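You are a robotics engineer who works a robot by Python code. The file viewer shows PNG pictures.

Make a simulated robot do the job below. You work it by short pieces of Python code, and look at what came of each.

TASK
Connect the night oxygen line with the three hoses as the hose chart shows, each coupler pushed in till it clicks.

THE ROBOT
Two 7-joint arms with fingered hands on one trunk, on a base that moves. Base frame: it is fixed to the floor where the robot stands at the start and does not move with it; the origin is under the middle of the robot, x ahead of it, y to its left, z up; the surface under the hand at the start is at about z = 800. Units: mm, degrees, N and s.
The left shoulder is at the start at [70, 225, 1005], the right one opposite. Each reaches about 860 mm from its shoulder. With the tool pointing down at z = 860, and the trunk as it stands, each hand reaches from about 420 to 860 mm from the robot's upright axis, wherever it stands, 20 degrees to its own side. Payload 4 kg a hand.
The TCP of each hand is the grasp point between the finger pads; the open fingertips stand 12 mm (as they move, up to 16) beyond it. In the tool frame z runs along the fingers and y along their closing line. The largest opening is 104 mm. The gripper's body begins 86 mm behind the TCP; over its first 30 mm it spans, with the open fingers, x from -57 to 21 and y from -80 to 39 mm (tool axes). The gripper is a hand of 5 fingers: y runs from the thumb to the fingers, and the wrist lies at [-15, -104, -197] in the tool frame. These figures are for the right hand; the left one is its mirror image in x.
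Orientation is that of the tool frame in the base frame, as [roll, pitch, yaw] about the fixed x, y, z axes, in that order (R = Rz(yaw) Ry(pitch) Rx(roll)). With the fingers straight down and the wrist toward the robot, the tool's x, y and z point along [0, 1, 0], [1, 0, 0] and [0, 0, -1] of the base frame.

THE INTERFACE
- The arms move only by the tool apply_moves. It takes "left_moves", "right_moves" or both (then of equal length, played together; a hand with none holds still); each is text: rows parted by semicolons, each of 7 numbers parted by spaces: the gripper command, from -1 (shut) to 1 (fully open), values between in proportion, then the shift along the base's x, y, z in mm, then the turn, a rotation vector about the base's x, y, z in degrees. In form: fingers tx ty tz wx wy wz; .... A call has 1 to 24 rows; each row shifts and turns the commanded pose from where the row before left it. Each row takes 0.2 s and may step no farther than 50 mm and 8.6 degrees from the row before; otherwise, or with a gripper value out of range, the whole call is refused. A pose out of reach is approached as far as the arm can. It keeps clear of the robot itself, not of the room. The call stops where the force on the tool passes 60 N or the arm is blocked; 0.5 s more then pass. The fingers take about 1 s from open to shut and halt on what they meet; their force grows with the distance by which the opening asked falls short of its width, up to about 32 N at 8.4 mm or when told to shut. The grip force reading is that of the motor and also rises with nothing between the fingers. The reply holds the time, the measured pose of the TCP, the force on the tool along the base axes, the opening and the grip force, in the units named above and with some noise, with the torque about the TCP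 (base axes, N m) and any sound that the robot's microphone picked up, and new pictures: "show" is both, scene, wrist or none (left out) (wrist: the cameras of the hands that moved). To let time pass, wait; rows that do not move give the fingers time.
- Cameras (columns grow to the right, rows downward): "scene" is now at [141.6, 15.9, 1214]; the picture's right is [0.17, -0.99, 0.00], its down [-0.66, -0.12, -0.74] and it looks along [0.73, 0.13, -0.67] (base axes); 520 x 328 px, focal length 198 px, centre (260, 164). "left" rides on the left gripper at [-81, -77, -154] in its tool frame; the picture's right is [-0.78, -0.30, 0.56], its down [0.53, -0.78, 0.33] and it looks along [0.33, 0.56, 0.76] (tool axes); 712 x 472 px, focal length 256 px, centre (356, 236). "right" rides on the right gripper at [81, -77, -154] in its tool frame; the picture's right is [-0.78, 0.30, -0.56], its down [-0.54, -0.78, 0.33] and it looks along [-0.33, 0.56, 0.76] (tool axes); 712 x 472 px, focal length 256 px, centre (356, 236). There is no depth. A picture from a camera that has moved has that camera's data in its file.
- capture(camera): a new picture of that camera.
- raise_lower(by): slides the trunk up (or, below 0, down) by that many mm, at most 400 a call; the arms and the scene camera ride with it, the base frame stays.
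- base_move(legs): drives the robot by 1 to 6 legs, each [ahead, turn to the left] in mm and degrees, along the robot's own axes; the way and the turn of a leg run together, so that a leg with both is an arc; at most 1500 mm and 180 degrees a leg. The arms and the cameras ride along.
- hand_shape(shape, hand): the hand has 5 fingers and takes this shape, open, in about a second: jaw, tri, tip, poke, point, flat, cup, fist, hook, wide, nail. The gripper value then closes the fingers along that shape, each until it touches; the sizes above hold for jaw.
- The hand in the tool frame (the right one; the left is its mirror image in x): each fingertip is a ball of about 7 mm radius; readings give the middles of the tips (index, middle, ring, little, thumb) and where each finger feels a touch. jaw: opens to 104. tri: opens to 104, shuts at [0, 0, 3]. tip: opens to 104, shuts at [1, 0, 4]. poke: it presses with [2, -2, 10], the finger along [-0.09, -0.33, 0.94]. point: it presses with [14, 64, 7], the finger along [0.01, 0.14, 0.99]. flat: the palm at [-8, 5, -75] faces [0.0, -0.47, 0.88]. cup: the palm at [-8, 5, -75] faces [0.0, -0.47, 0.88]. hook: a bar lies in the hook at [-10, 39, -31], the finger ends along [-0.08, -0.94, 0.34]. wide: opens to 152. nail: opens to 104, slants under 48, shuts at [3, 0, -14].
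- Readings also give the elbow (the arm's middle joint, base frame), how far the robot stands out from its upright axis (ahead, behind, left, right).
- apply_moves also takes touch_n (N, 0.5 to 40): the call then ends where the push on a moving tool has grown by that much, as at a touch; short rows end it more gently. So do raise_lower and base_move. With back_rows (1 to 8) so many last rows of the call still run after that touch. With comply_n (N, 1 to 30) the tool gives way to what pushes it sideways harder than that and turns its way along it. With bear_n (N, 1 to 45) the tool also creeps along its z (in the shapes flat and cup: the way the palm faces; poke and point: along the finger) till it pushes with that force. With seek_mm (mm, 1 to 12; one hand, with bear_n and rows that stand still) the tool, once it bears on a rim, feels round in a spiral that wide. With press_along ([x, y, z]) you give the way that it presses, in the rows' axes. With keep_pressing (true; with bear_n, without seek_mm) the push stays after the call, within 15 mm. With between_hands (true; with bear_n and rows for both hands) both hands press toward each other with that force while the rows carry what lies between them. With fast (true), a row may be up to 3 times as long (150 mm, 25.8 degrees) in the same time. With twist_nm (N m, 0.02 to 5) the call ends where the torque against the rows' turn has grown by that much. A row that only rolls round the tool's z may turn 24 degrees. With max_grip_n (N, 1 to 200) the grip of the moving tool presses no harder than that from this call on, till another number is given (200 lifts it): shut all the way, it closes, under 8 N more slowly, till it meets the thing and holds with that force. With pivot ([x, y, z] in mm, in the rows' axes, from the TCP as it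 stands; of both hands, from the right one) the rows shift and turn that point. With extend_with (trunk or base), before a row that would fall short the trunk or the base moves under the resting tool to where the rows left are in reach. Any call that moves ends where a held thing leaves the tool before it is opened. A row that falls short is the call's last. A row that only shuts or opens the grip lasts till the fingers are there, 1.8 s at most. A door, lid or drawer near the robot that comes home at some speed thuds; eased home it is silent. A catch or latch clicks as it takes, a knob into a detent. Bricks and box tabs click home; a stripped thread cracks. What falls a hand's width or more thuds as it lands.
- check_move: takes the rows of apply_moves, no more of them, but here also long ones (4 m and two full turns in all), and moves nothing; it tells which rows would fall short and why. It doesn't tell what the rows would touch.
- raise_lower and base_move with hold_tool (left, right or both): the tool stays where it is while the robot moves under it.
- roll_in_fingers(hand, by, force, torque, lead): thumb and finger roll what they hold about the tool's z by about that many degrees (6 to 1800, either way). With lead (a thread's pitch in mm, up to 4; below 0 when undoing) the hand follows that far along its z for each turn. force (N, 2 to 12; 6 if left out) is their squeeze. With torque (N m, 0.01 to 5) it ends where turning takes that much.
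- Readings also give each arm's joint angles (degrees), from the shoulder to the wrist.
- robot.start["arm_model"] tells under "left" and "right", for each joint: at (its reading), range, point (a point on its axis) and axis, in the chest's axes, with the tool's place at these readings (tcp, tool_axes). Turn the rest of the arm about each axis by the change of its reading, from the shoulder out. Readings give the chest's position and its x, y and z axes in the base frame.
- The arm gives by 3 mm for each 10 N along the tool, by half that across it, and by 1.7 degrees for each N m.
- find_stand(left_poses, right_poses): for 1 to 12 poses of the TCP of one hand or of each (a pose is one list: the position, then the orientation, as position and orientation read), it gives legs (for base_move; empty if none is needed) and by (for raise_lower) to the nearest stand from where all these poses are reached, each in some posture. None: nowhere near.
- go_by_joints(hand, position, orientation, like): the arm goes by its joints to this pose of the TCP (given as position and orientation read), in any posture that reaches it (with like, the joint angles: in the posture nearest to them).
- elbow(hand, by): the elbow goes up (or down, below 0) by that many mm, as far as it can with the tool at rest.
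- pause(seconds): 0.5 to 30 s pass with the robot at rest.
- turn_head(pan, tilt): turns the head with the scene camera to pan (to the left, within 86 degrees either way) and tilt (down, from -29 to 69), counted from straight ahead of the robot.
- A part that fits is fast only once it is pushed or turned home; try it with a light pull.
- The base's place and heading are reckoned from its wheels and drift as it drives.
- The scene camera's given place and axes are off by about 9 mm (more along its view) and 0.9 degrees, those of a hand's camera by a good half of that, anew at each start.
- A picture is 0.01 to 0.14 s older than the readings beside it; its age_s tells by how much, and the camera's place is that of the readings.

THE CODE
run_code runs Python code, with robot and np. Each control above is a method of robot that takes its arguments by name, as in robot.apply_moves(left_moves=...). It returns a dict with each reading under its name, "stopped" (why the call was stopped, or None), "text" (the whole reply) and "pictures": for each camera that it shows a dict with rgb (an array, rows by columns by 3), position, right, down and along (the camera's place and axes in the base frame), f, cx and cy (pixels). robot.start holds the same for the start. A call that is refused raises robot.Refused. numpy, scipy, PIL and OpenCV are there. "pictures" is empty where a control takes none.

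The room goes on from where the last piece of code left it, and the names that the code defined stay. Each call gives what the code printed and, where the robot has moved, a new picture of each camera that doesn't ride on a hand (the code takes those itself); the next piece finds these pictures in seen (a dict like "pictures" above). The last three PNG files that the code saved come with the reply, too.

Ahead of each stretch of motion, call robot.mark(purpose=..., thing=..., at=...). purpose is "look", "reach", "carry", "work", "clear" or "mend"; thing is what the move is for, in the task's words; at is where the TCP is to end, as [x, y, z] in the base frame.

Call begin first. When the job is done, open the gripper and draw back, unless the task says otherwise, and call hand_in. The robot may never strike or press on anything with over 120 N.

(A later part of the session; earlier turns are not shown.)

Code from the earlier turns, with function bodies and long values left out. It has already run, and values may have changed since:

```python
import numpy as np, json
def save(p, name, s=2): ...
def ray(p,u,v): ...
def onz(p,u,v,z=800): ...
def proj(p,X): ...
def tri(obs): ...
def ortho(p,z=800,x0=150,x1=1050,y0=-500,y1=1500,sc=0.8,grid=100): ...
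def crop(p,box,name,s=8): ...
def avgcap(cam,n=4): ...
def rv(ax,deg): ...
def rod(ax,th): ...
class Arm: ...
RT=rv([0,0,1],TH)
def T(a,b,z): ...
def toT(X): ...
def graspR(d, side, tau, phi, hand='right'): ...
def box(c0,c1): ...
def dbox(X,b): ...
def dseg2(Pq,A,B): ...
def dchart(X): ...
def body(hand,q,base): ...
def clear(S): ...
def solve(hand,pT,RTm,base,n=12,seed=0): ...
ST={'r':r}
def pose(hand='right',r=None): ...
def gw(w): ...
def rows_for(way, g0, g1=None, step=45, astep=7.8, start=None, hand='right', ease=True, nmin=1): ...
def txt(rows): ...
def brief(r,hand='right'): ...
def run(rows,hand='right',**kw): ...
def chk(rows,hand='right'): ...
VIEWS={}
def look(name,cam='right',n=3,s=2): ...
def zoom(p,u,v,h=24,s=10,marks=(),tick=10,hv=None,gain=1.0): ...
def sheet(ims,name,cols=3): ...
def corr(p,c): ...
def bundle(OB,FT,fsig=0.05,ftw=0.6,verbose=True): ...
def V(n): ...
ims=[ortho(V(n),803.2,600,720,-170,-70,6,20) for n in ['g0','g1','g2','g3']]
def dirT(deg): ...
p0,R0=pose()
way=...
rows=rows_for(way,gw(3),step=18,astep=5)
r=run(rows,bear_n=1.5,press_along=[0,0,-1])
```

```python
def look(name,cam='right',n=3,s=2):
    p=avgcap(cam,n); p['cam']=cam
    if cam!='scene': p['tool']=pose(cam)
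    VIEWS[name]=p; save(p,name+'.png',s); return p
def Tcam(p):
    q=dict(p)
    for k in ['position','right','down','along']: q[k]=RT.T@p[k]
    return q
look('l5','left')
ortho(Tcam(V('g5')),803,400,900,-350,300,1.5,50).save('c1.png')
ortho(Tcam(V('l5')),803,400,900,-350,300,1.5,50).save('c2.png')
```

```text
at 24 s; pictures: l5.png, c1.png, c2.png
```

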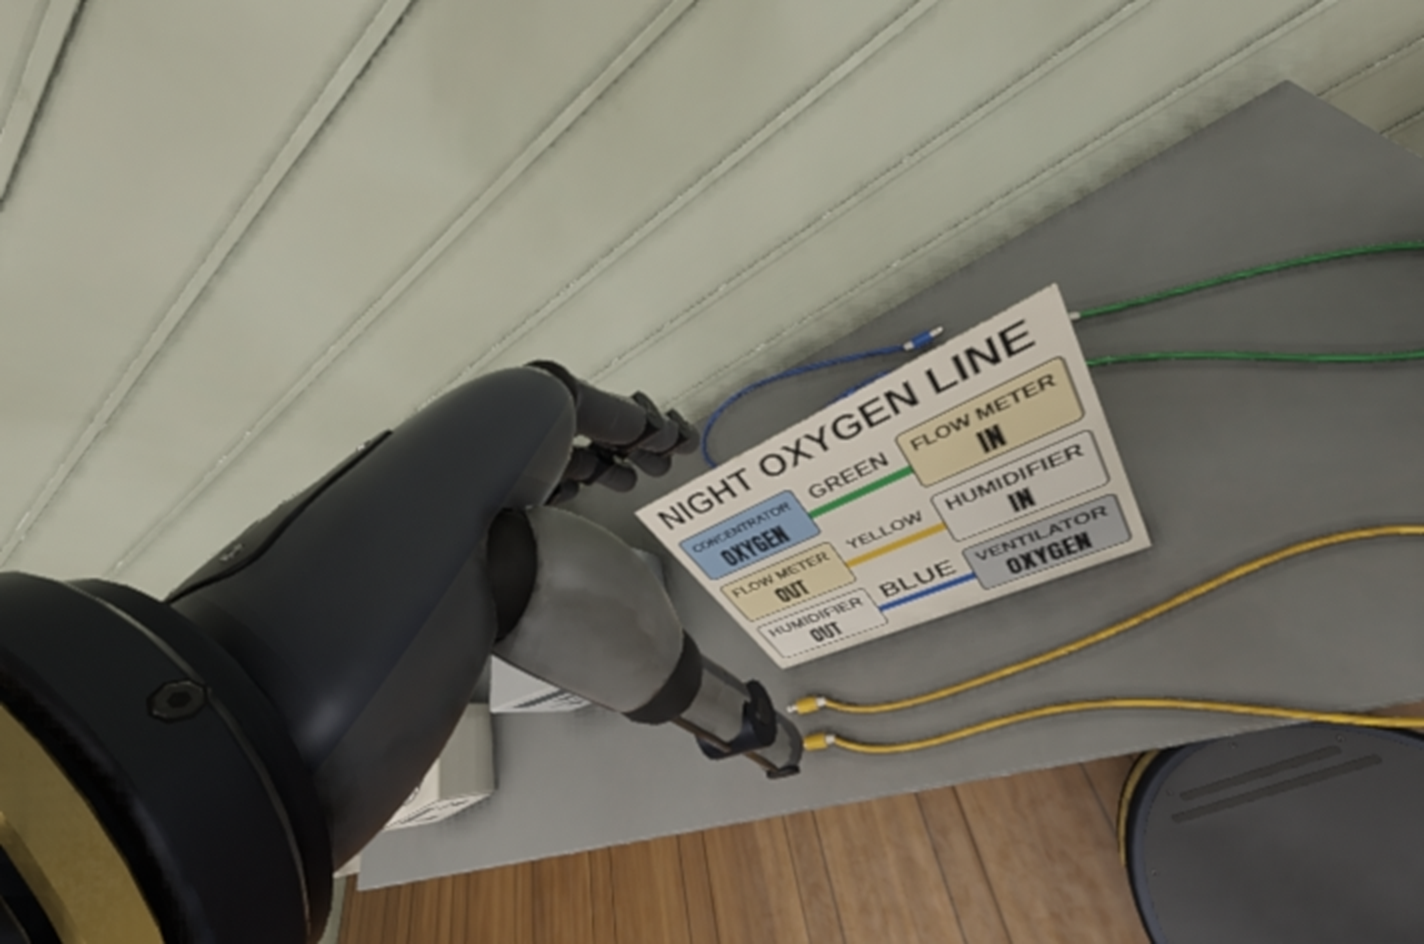

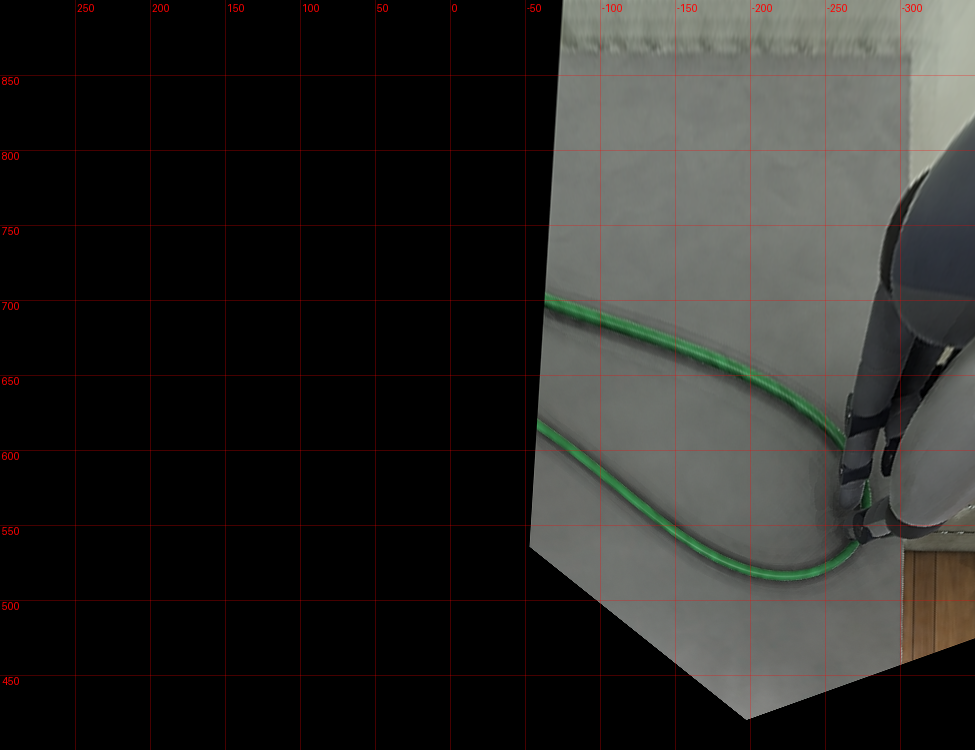

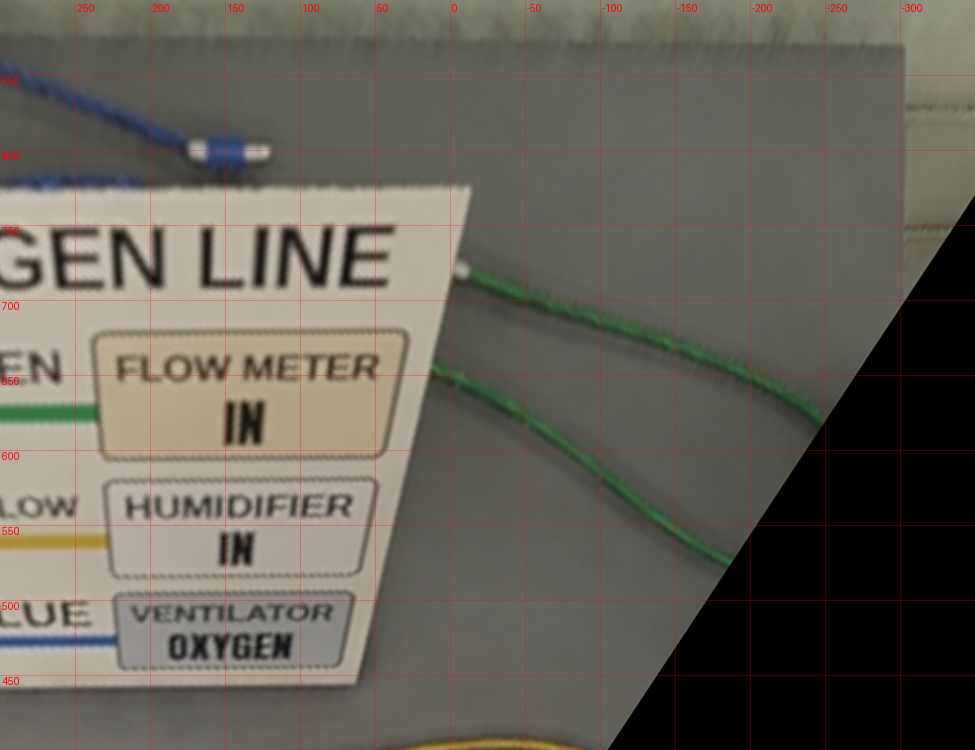

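```python
p0,R0=pose()
Rg=graspR(dirT(80),1,35,0)
hov=T(720,5,912)
way=[(p0+[0,5,28],R0),(T(620,-160,895),graspR(dirT(88),1,15,0)),(hov,Rg)]
rows=rows_for(way,gw(4),gw(32))
chk(rows)
robot.mark(purpose="reach", thing="green hose coupler", at=list(T(723,13,812)))
r=run(rows)
p=look('g6')
ortho(Tcam(V('g6')),807.6,620,820,-80,160,5,20).save('c1.png')
```

```text
10 rows: every row is in reach
right fingertips at the last pose, as now bent (base frame): [[725.0, -86.0, 907.0], [702.0, -117.0, 944.0], [694.0, -134.0, 942.0], [688.0, -146.0, 940.0], [708.0, -81.0, 908.0]]
t 27.0 stop None | T [719.5   5.1 911.9] ori [-179.4, -34.9, 72.5] F [0.0, 1.1, -0.4] w 32.5 gf 0.0 q [36.1, 5.6, -22.9, 54.5, 24.1, -38.7, 41.1] elb [ 307.3 -213.  1102.9]
   >> right joints allow a turn about the tool's z of: [70.0, -20.0]
at 27 s; pictures: scene, g6.png, c1.png
```

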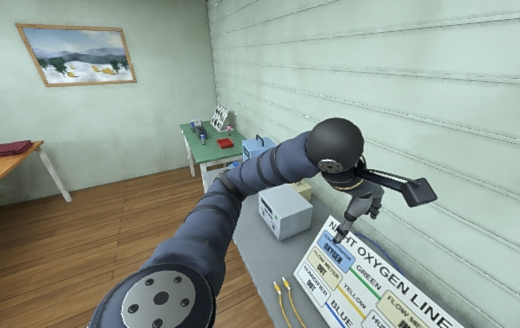

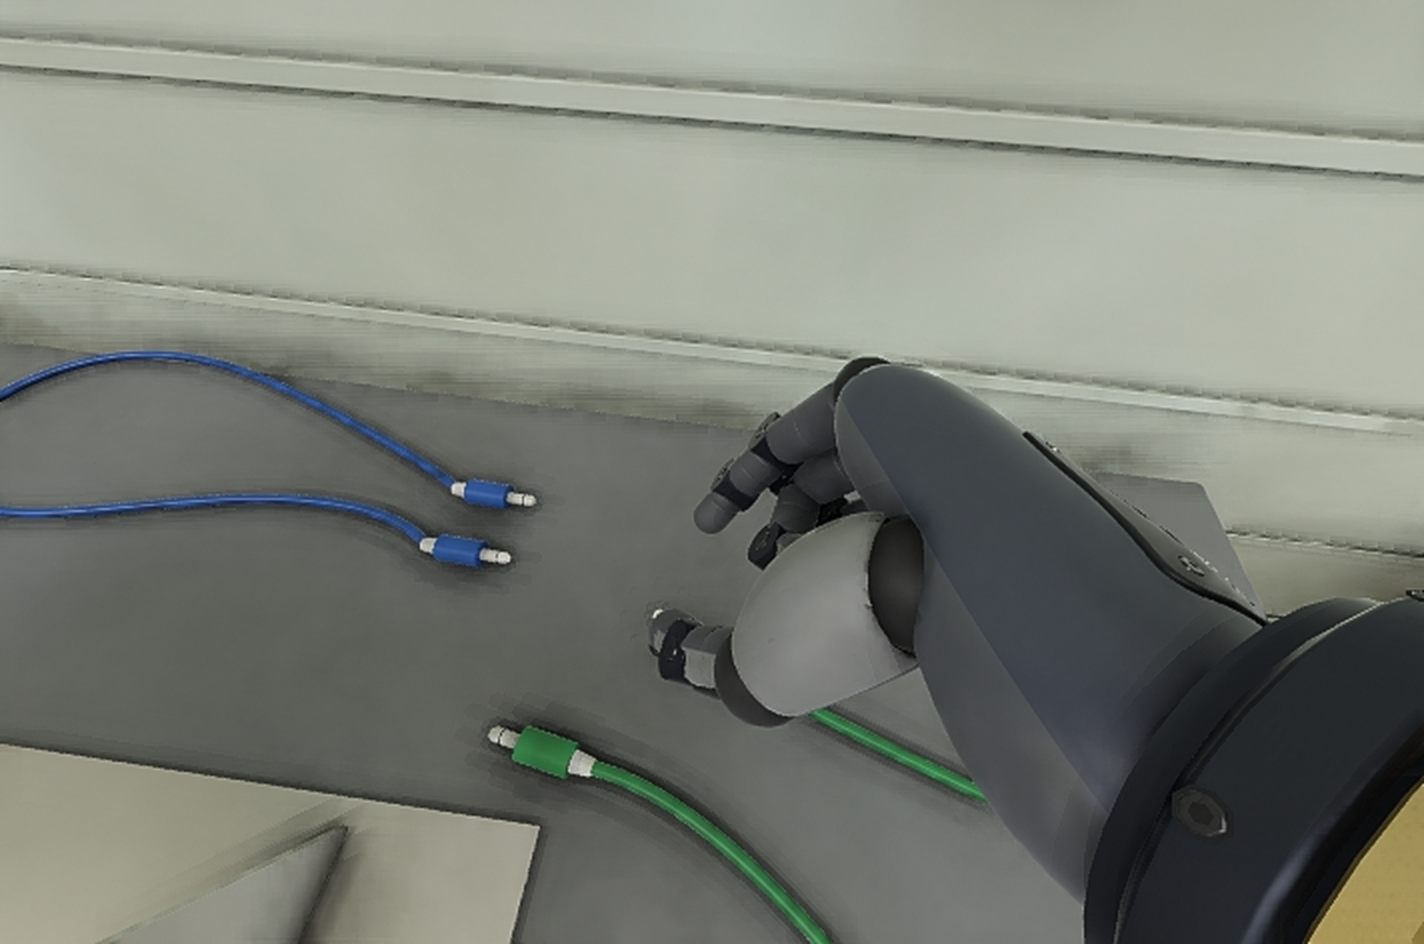

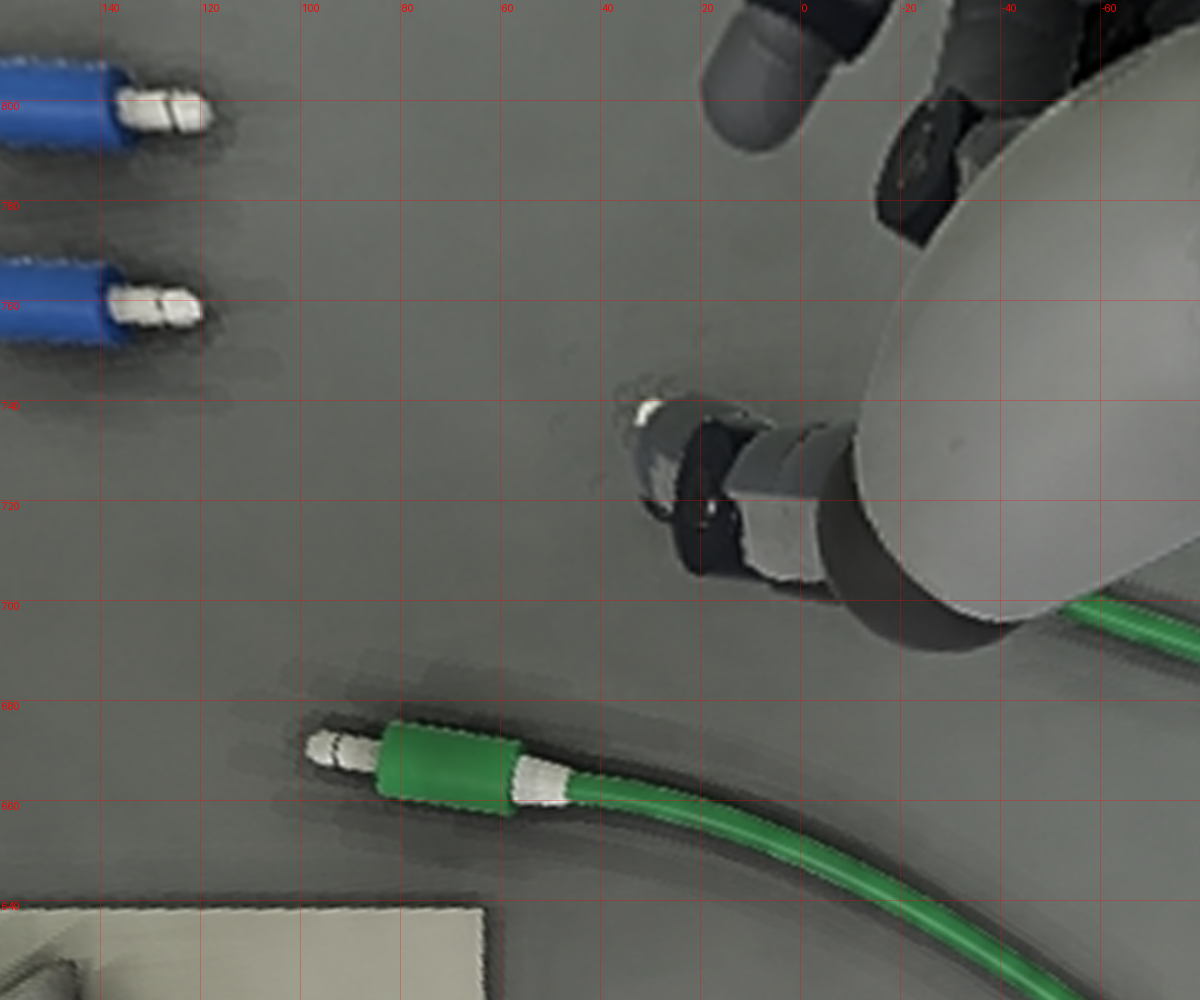

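```python
r=robot.raise_lower(by=-72); ST['r']=r; brief(r)
p=look('g7')
ortho(Tcam(V('g7')),807.6,680,780,-50,70,10,10).save('c1.png')
```

```text
t 28.4 stop None | T [721.1   4.9 840.8] ori [-179.7, -35.1, 72.5] F [0.3, -0.4, 0.2] w 32.5 gf 0.0 q [36.3, 6.1, -23.8, 54.8, 24.2, -38.7, 42.0] elb [ 312.  -211.2 1030.8]
at 28 s; pictures: scene, g7.png, c1.png
```

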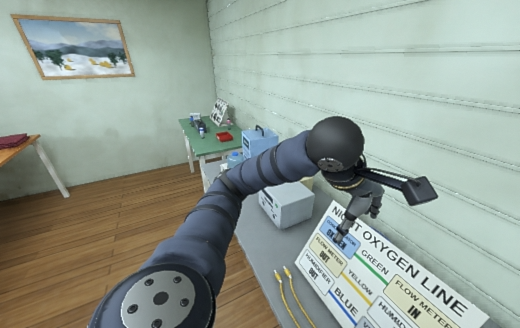

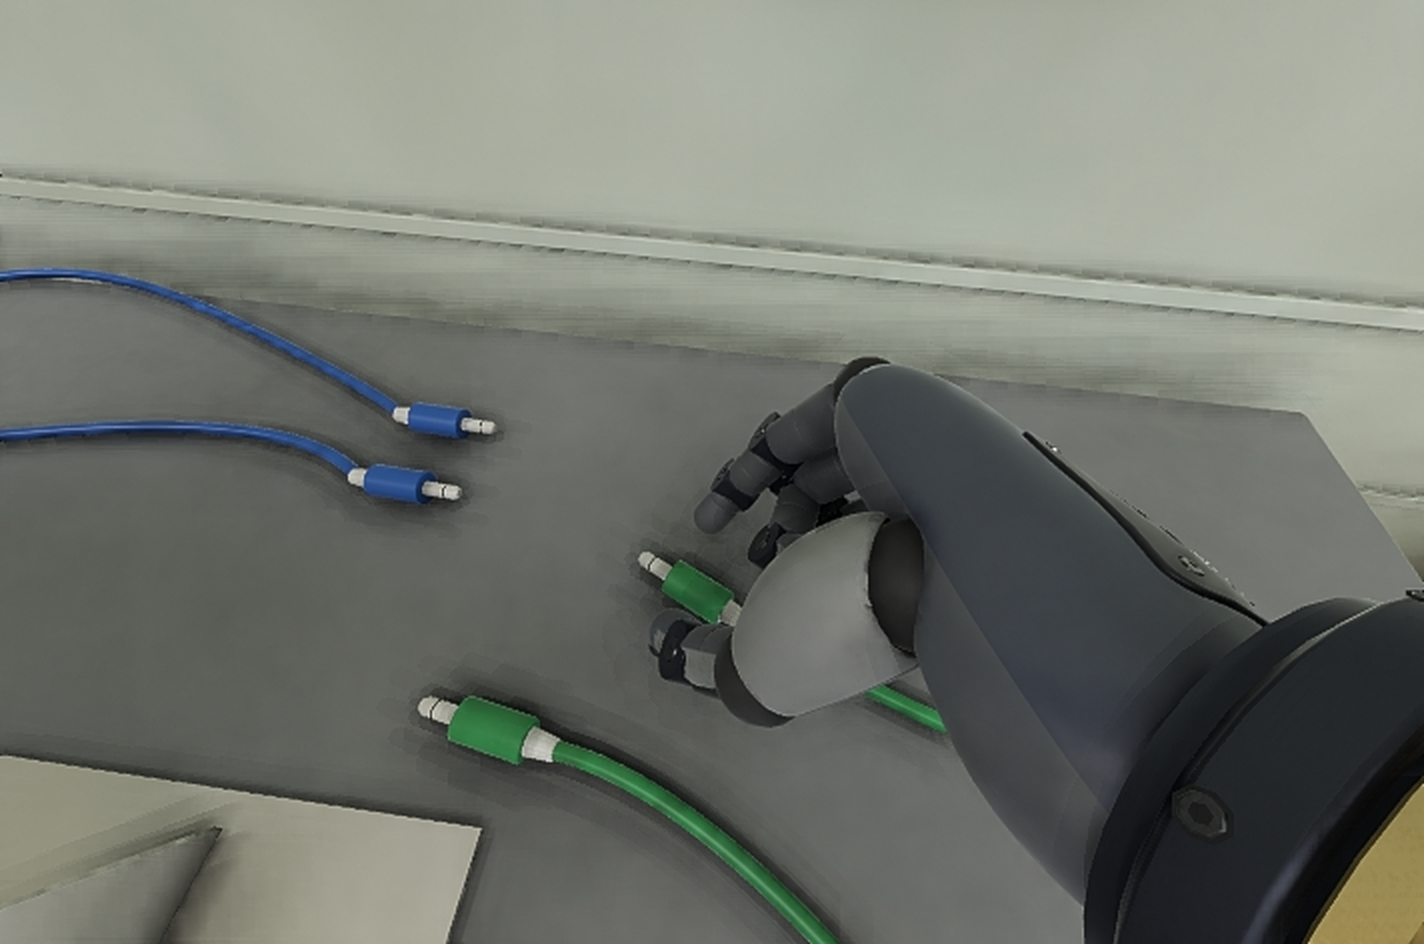

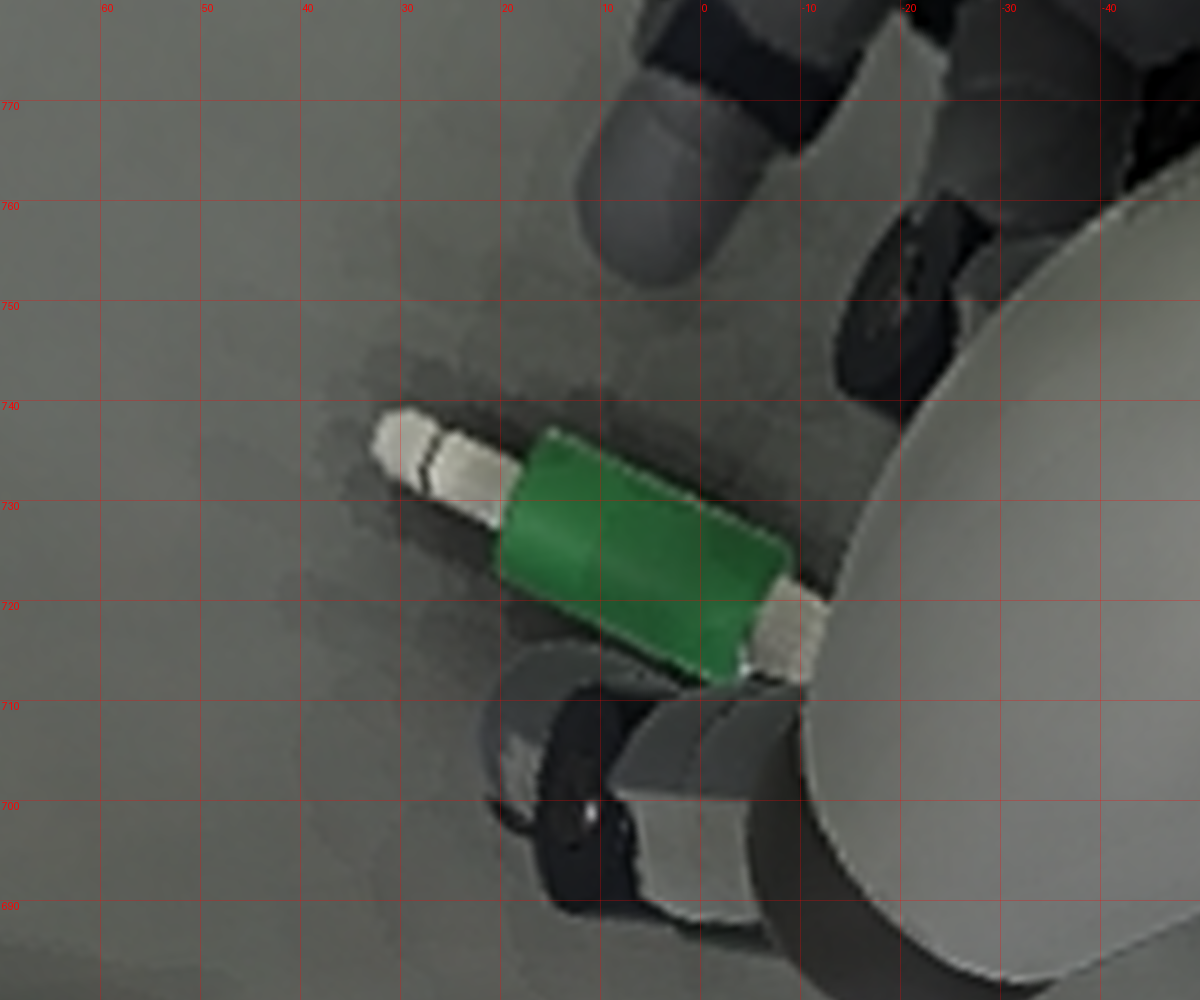

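```python
PIN=np.array([0.3,-0.5,4.0])
Rg=graspR(dirT(64.3),1,35,0)
tgt=T(723.6,4.0,809)-Rg@PIN
robot.mark(purpose="reach", thing="green hose coupler", at=list(tgt))
r=run(rows_for([(tgt+[0,0,5],Rg)],gw(32),gw(27),step=9,astep=6,ease=False))
r=run(rows_for([(tgt+[0,0,-4],Rg)],gw(27),step=2,ease=False),touch_n=2.0)
print(r['right_fingertips'], r.get('right_touch'))
p=look('g8')
ortho(Tcam(V('g8')),807.6,680,780,-50,70,10,10).save('c1.png')
```

```text
t 29.5 stop None | T [722.2   3.1 817.1] ori [179.6, -35.0, 57.7] F [0.1, -0.4, -0.2] w 24.4 gf 0.0 q [32.1, -1.2, -16.9, 54.1, -4.4, -37.1, 65.4] elb [ 283.4 -176.4 1016.3]
   >> right joints allow a turn about the tool's z of: [60.0, -30.0]
t 31.1 stop stopped in row 4 (right hand): the force on the tool changed by as much as was asked; the commanded pose now lies on the row's line, as far along as the tool got | T [722.8   1.7 813. ] ori [-179.8, -34.9, 56.8] F [-0.9, -0.6, 0.1] w 28.6 gf 0.0 q [32.4, -1.5, -16.5, 52.9, -4.8, -36.7, 65.8] elb [ 286.6 -173.5 1018.1]
   >> right joints allow a turn about the tool's z of: [60.0, -30.0] | stopped in row 4 (right hand): the force on the tool changed by as much as was asked; the commanded pose now lies on the row's line, as far along as the tool got
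[[0.1, 19.7, 4.1], [-8.0, -4.1, -47.1], [-25.1, -6.6, -55.2], [-36.3, -7.2, -62.1], [-0.4, -21.2, 3.4]] [None, None, None, None, [-4.9, -22.8, 11.2]]
at 31 s; pictures: scene, g8.png, c1.png
```

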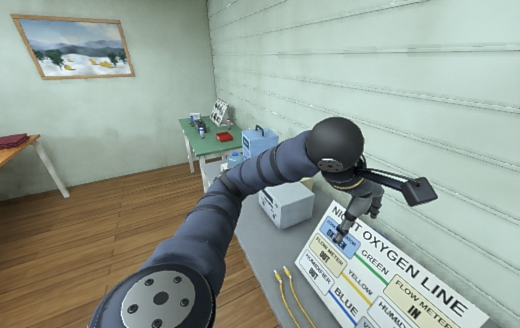

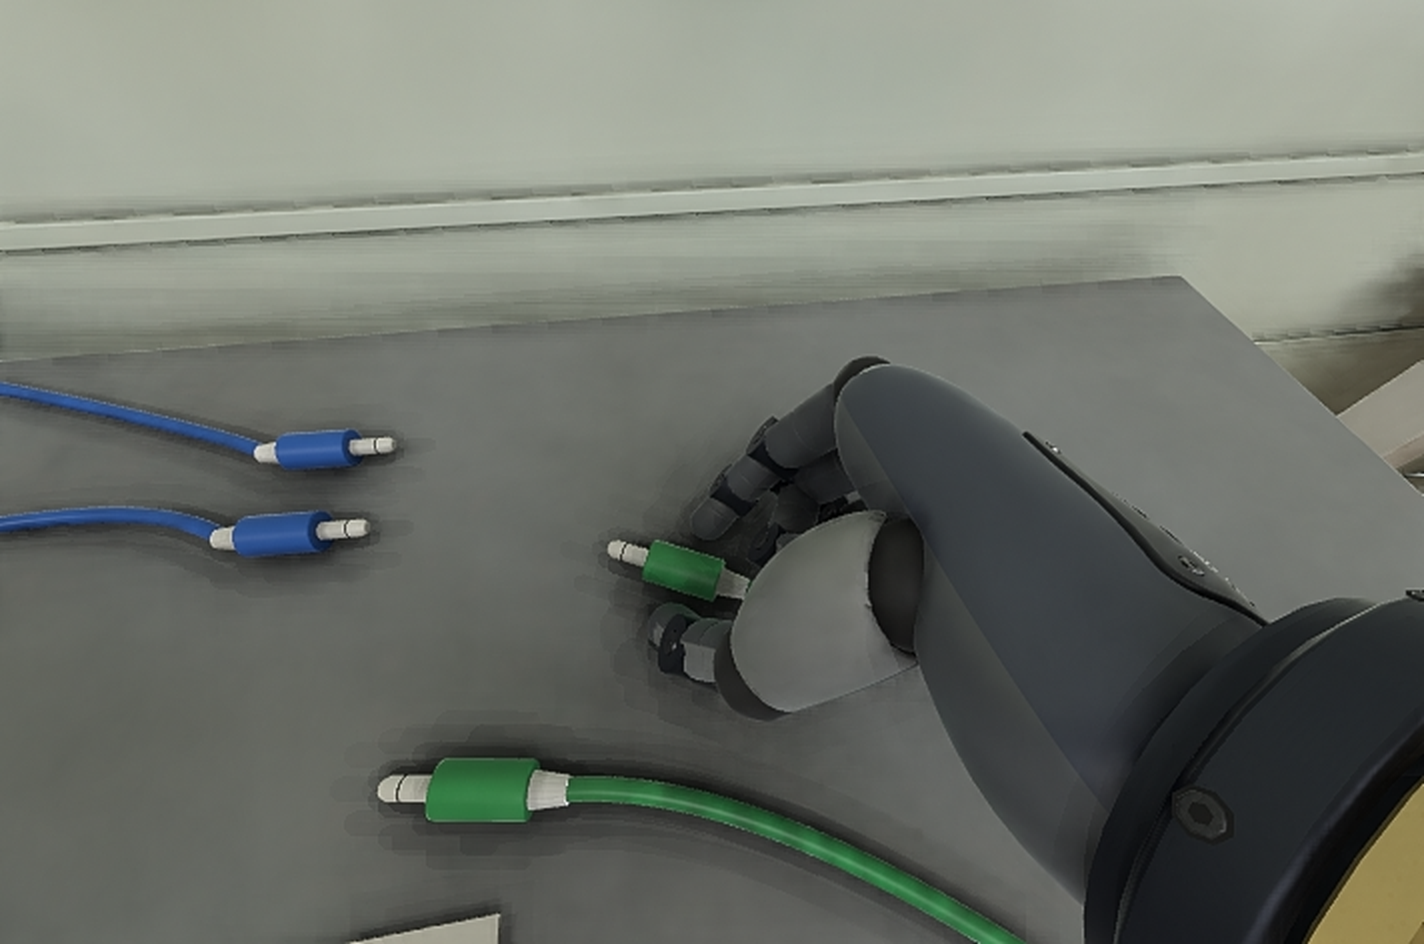

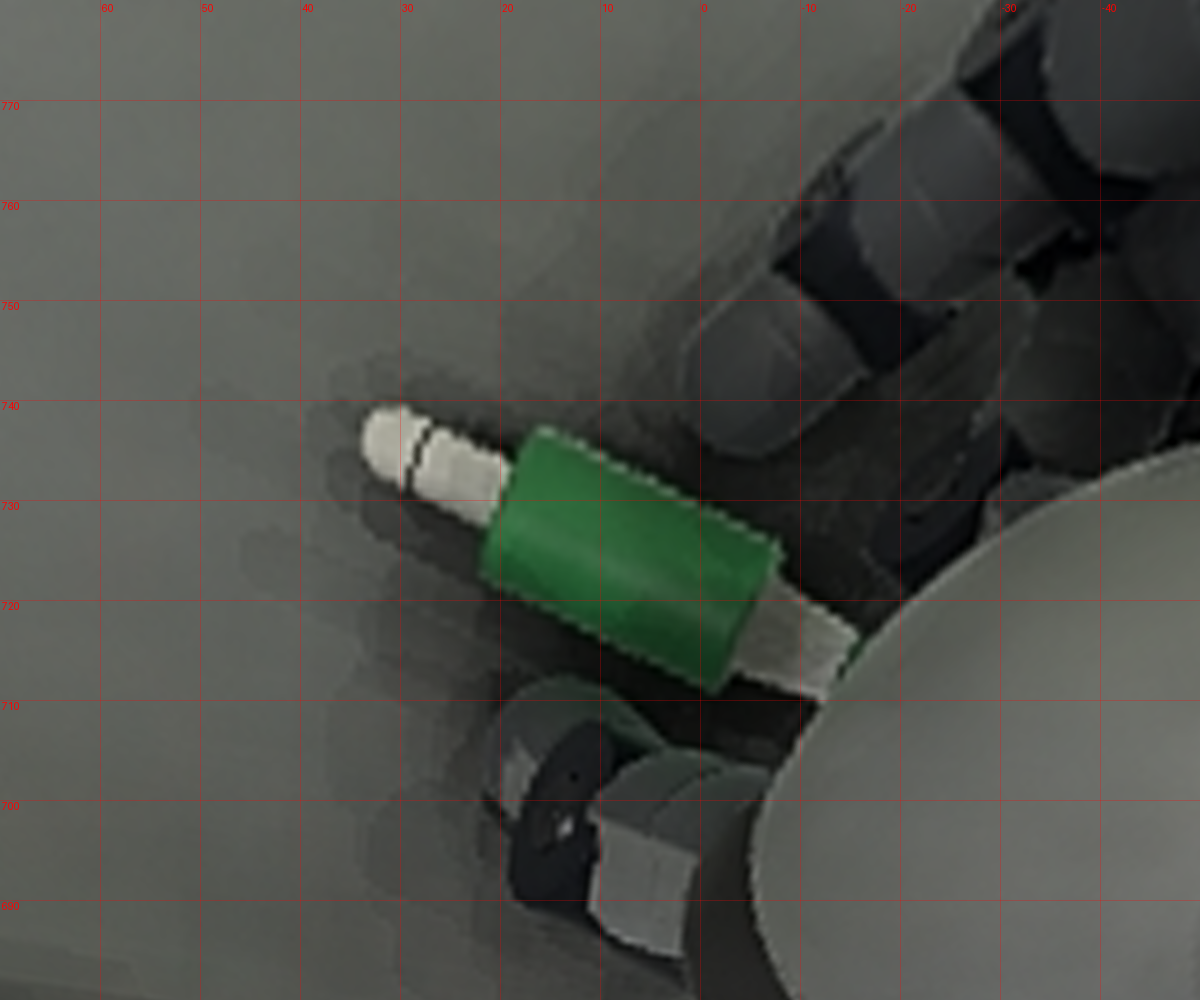

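```python
r=run([np.r_[-1,0,0,0,0,0,0]]*3,max_grip_n=200)
print(r['right_fingertips'], r.get('right_touch'))
p=look('g9'); zoom(p,345,285,50,10,gain=1.5).save('c1.png')
```

```text
t 33.1 stop None | T [722.7   0.9 814.3] ori [-179.7, -35.0, 56.9] F [0.8, 0.7, 1.4] w 9.0 gf 16.9 q [32.4, -1.5, -16.5, 53.1, -4.7, -36.8, 65.8] elb [ 286.6 -173.5 1018.1]
   >> right joints allow a turn about the tool's z of: [60.0, -30.0]
[[1.4, 11.7, 3.1], [-8.0, -3.2, -56.0], [-23.9, -5.5, -63.4], [-36.3, -7.7, -69.0], [0.8, -11.7, 3.3]] [[-0.5, 8.0, 4.7], None, None, None, [-0.9, -6.0, 3.1]]
at 33 s; pictures: scene, g9.png, c1.png
```

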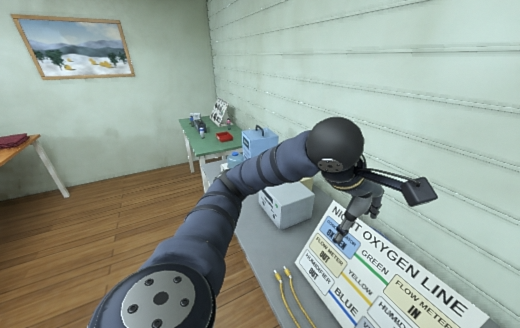

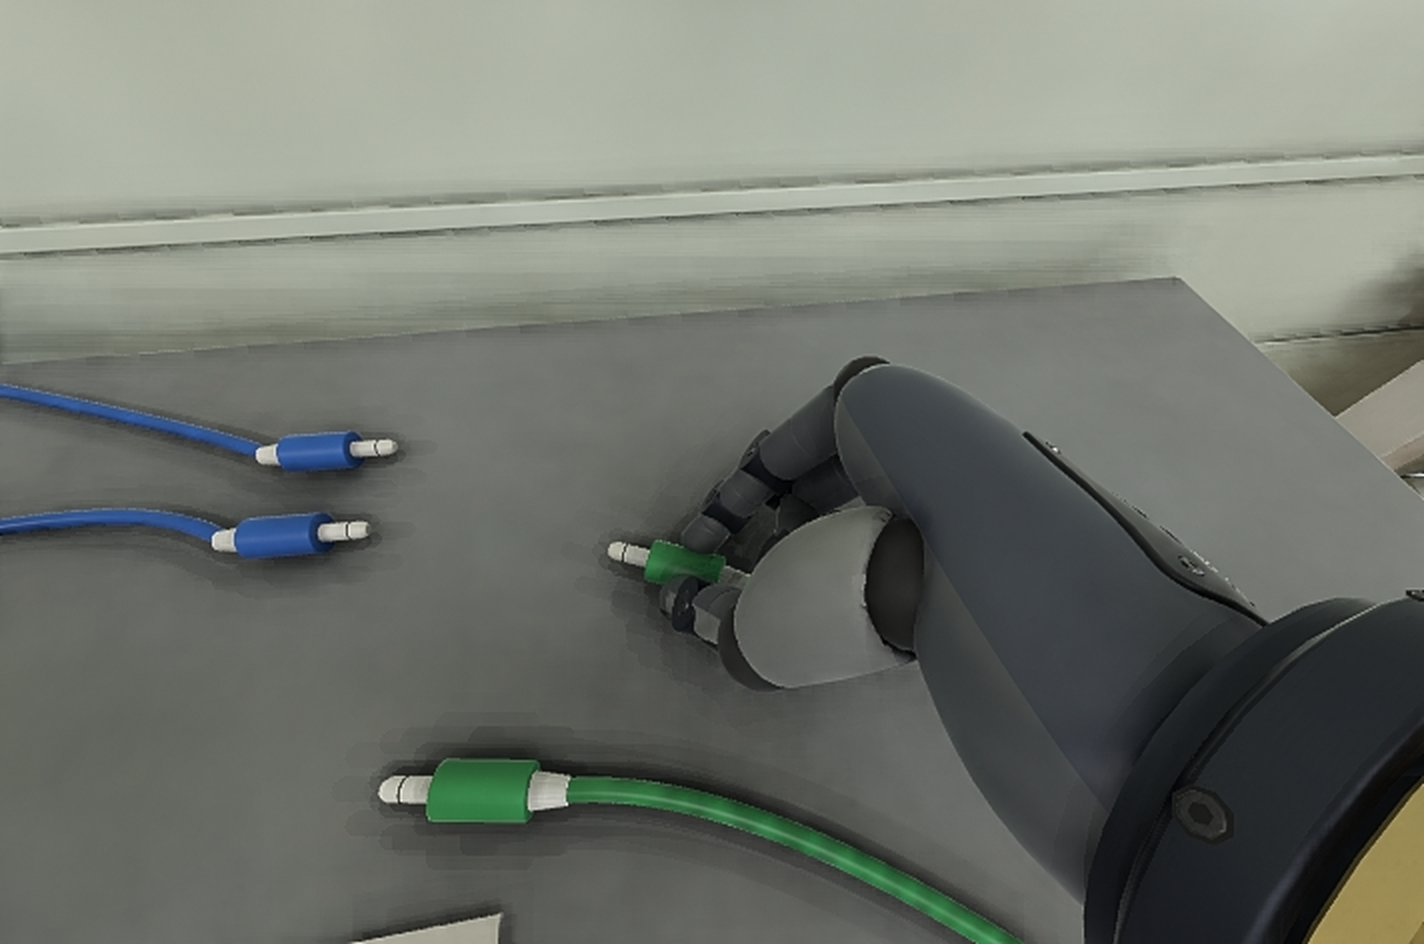

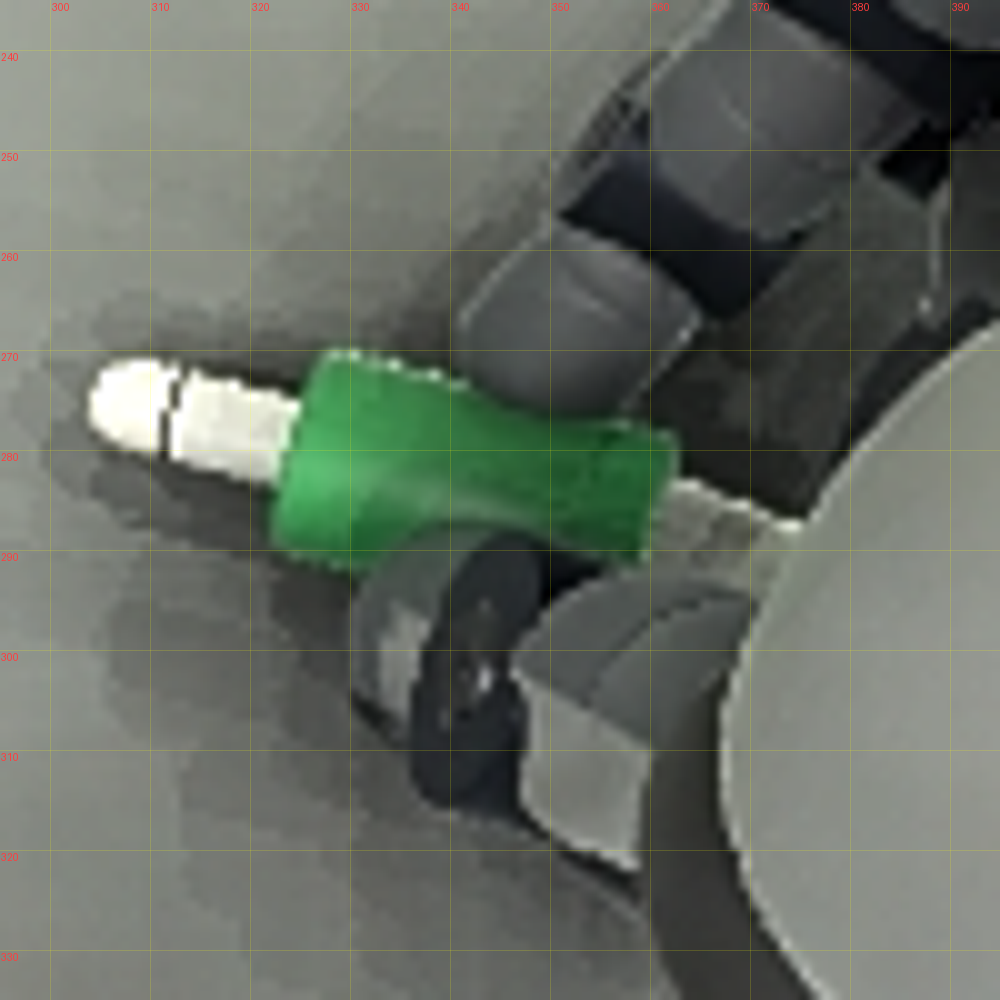

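```python
robot.mark(purpose="carry", thing="green hose coupler", at=list(pose()[0]+[0,0,60]))
d=dirT(64)
r=run([np.r_[-1,0,0,6,0,0,0],np.r_[-1,-3*d[:2],14,0,0,0],np.r_[-1,-6*d[:2],22,0,0,0],np.r_[-1,-6*d[:2],22,0,0,0]])
print(r['right_fingertips'], r.get('right_touch'))
p=look('g10'); zoom(p,345,285,50,10,gain=1.5).save('c1.png')
```

```text
t 34.5 stop None | T [713.8 -12.4 876.7] ori [-179.7, -35.0, 56.8] F [0.0, -0.8, -0.3] w 10.1 gf 14.4 q [31.4, 5.9, -23.4, 69.7, 1.6, -50.2, 69.6] elb [ 286.8 -215.9 1011.6]
   >> right joints allow a turn about the tool's z of: [80.0, -40.0]
[[1.4, 11.7, 3.1], [-7.8, -2.7, -58.9], [-25.5, -4.2, -66.3], [-36.6, -6.0, -70.0], [-0.3, -10.5, 3.2]] [[-0.1, 7.1, 5.4], None, None, None, [-0.8, -6.2, 5.3]]
at 35 s; pictures: scene, g10.png, c1.png
```

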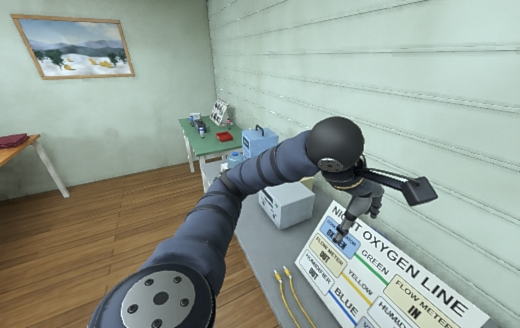

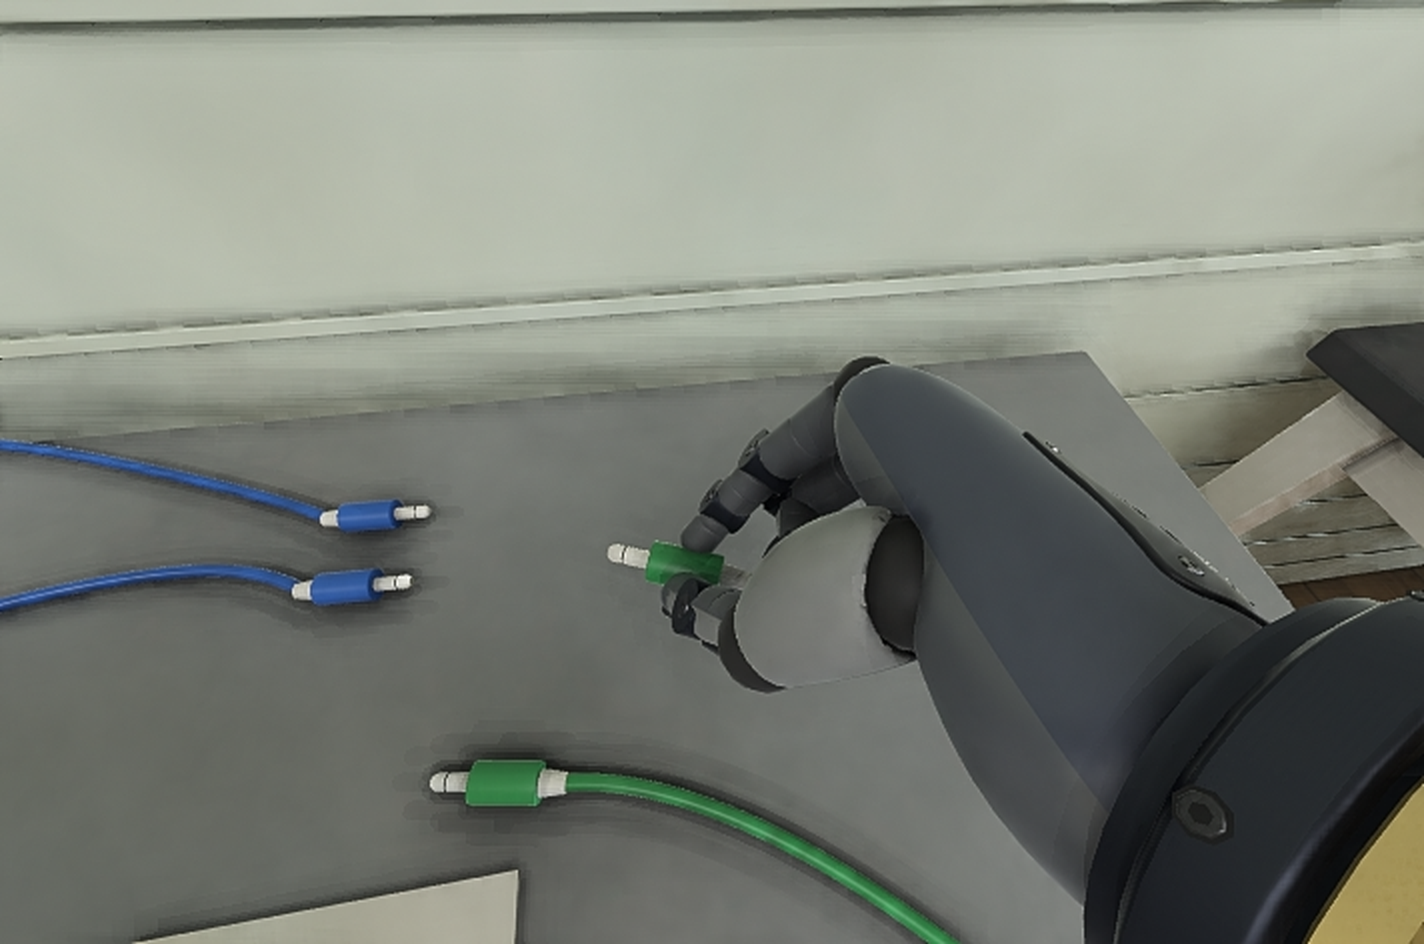

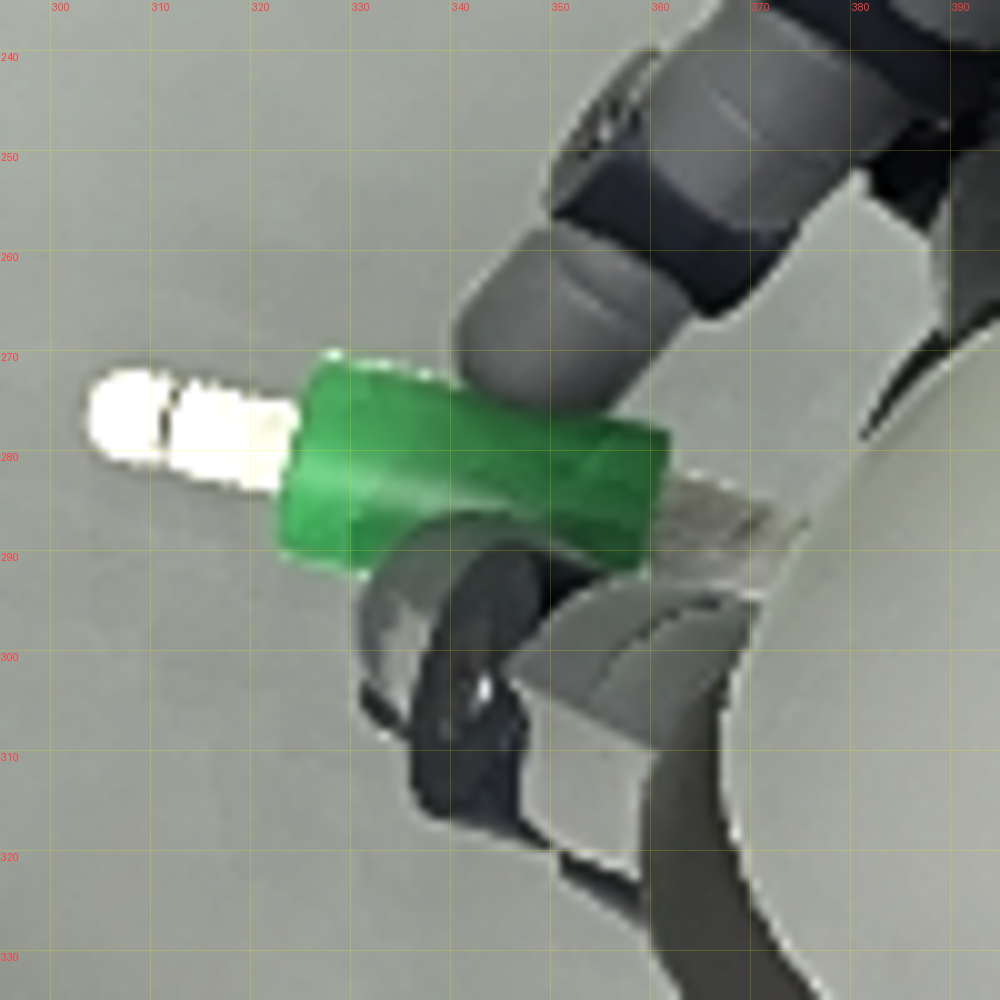

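```python
def dirB(az,el=0): return np.array([np.cos(np.radians(el))*np.cos(np.radians(az)),np.cos(np.radians(el))*np.sin(np.radians(az)),np.sin(np.radians(el))])
robot.mark(purpose="carry", thing="green hose", at=[560,-320,1930])
r=robot.raise_lower(by=158); ST['r']=r; brief(r); print(r['right_fingertips'], r.get('right_touch'), r['chest position'])
p0,R0=pose()
way=[(np.array([690,-200,1250.]),graspR(dirB(42,15),1,35,0)),(np.array([640,-280,1600.]),graspR(dirB(25,48),1,35,0)),(np.array([560,-320,1930.]),graspR(dirB(10,78),1,35,0))]
rows=rows_for(way,-1,step=44)
chk(rows)
look('g11'); 
```

```text
t 37.2 stop None | T [ 714.2  -13.1 1034. ] ori [-179.7, -35.0, 56.8] F [0.4, 1.0, 0.3] w 10.4 gf 14.1 q [31.5, 6.1, -23.9, 69.5, 1.8, -49.9, 69.9] elb [ 288.9 -218.5 1169.4]
[[1.9, 11.8, 3.8], [-7.8, -2.7, -58.9], [-25.5, -4.2, -66.3], [-36.6, -6.0, -70.0], [2.2, -10.2, 2.2]] [[0.1, 8.3, 5.1], None, None, None, [-0.2, -6.6, 4.1]] [-0.2, 0.6, 1440.1]
23 rows: every row is in reach
right fingertips at the last pose, as now bent (base frame): [[565.0, -330.0, 1933.0], [509.0, -326.0, 1900.0], [508.0, -324.0, 1882.0], [509.0, -322.0, 1869.0], [559.0, -309.0, 1933.0]]
at 37 s; pictures: scene, g11.png
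```

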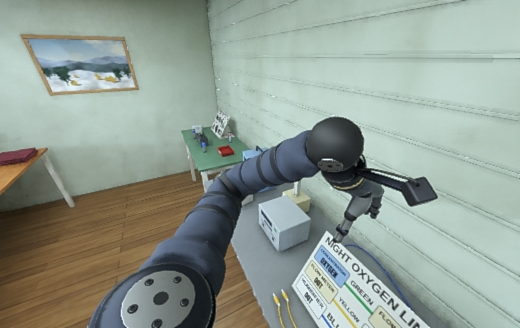

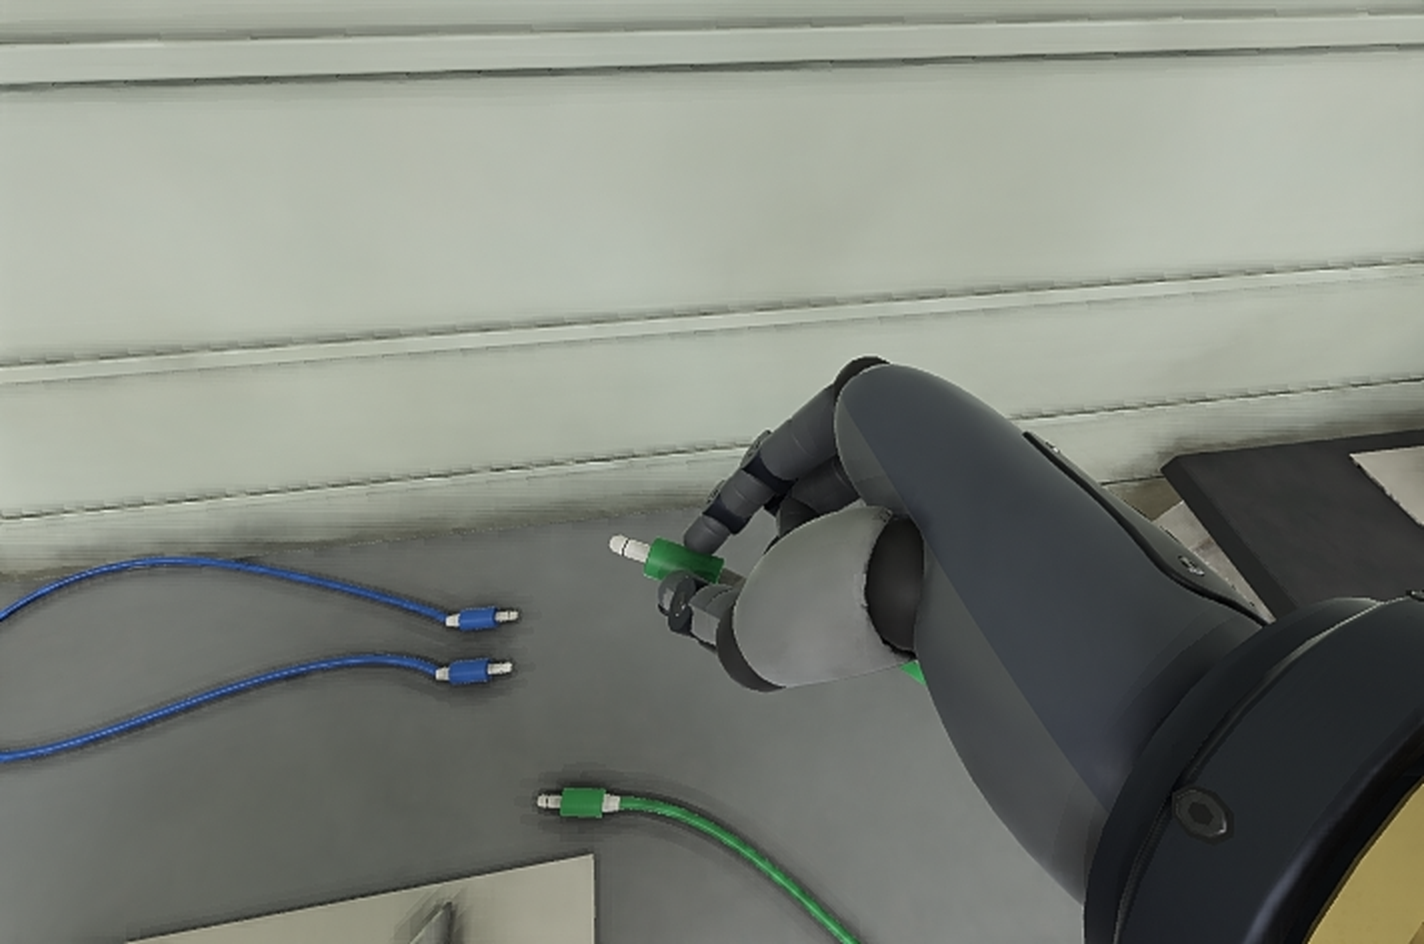

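```python
sheet([zoom(VIEWS[n],340,283,42,9,gain=1.4,hv=28) for n in ['g8','g9','g10','g11']],'c1.png',2)
```

```text
at 37 s; pictures: c1.png
```

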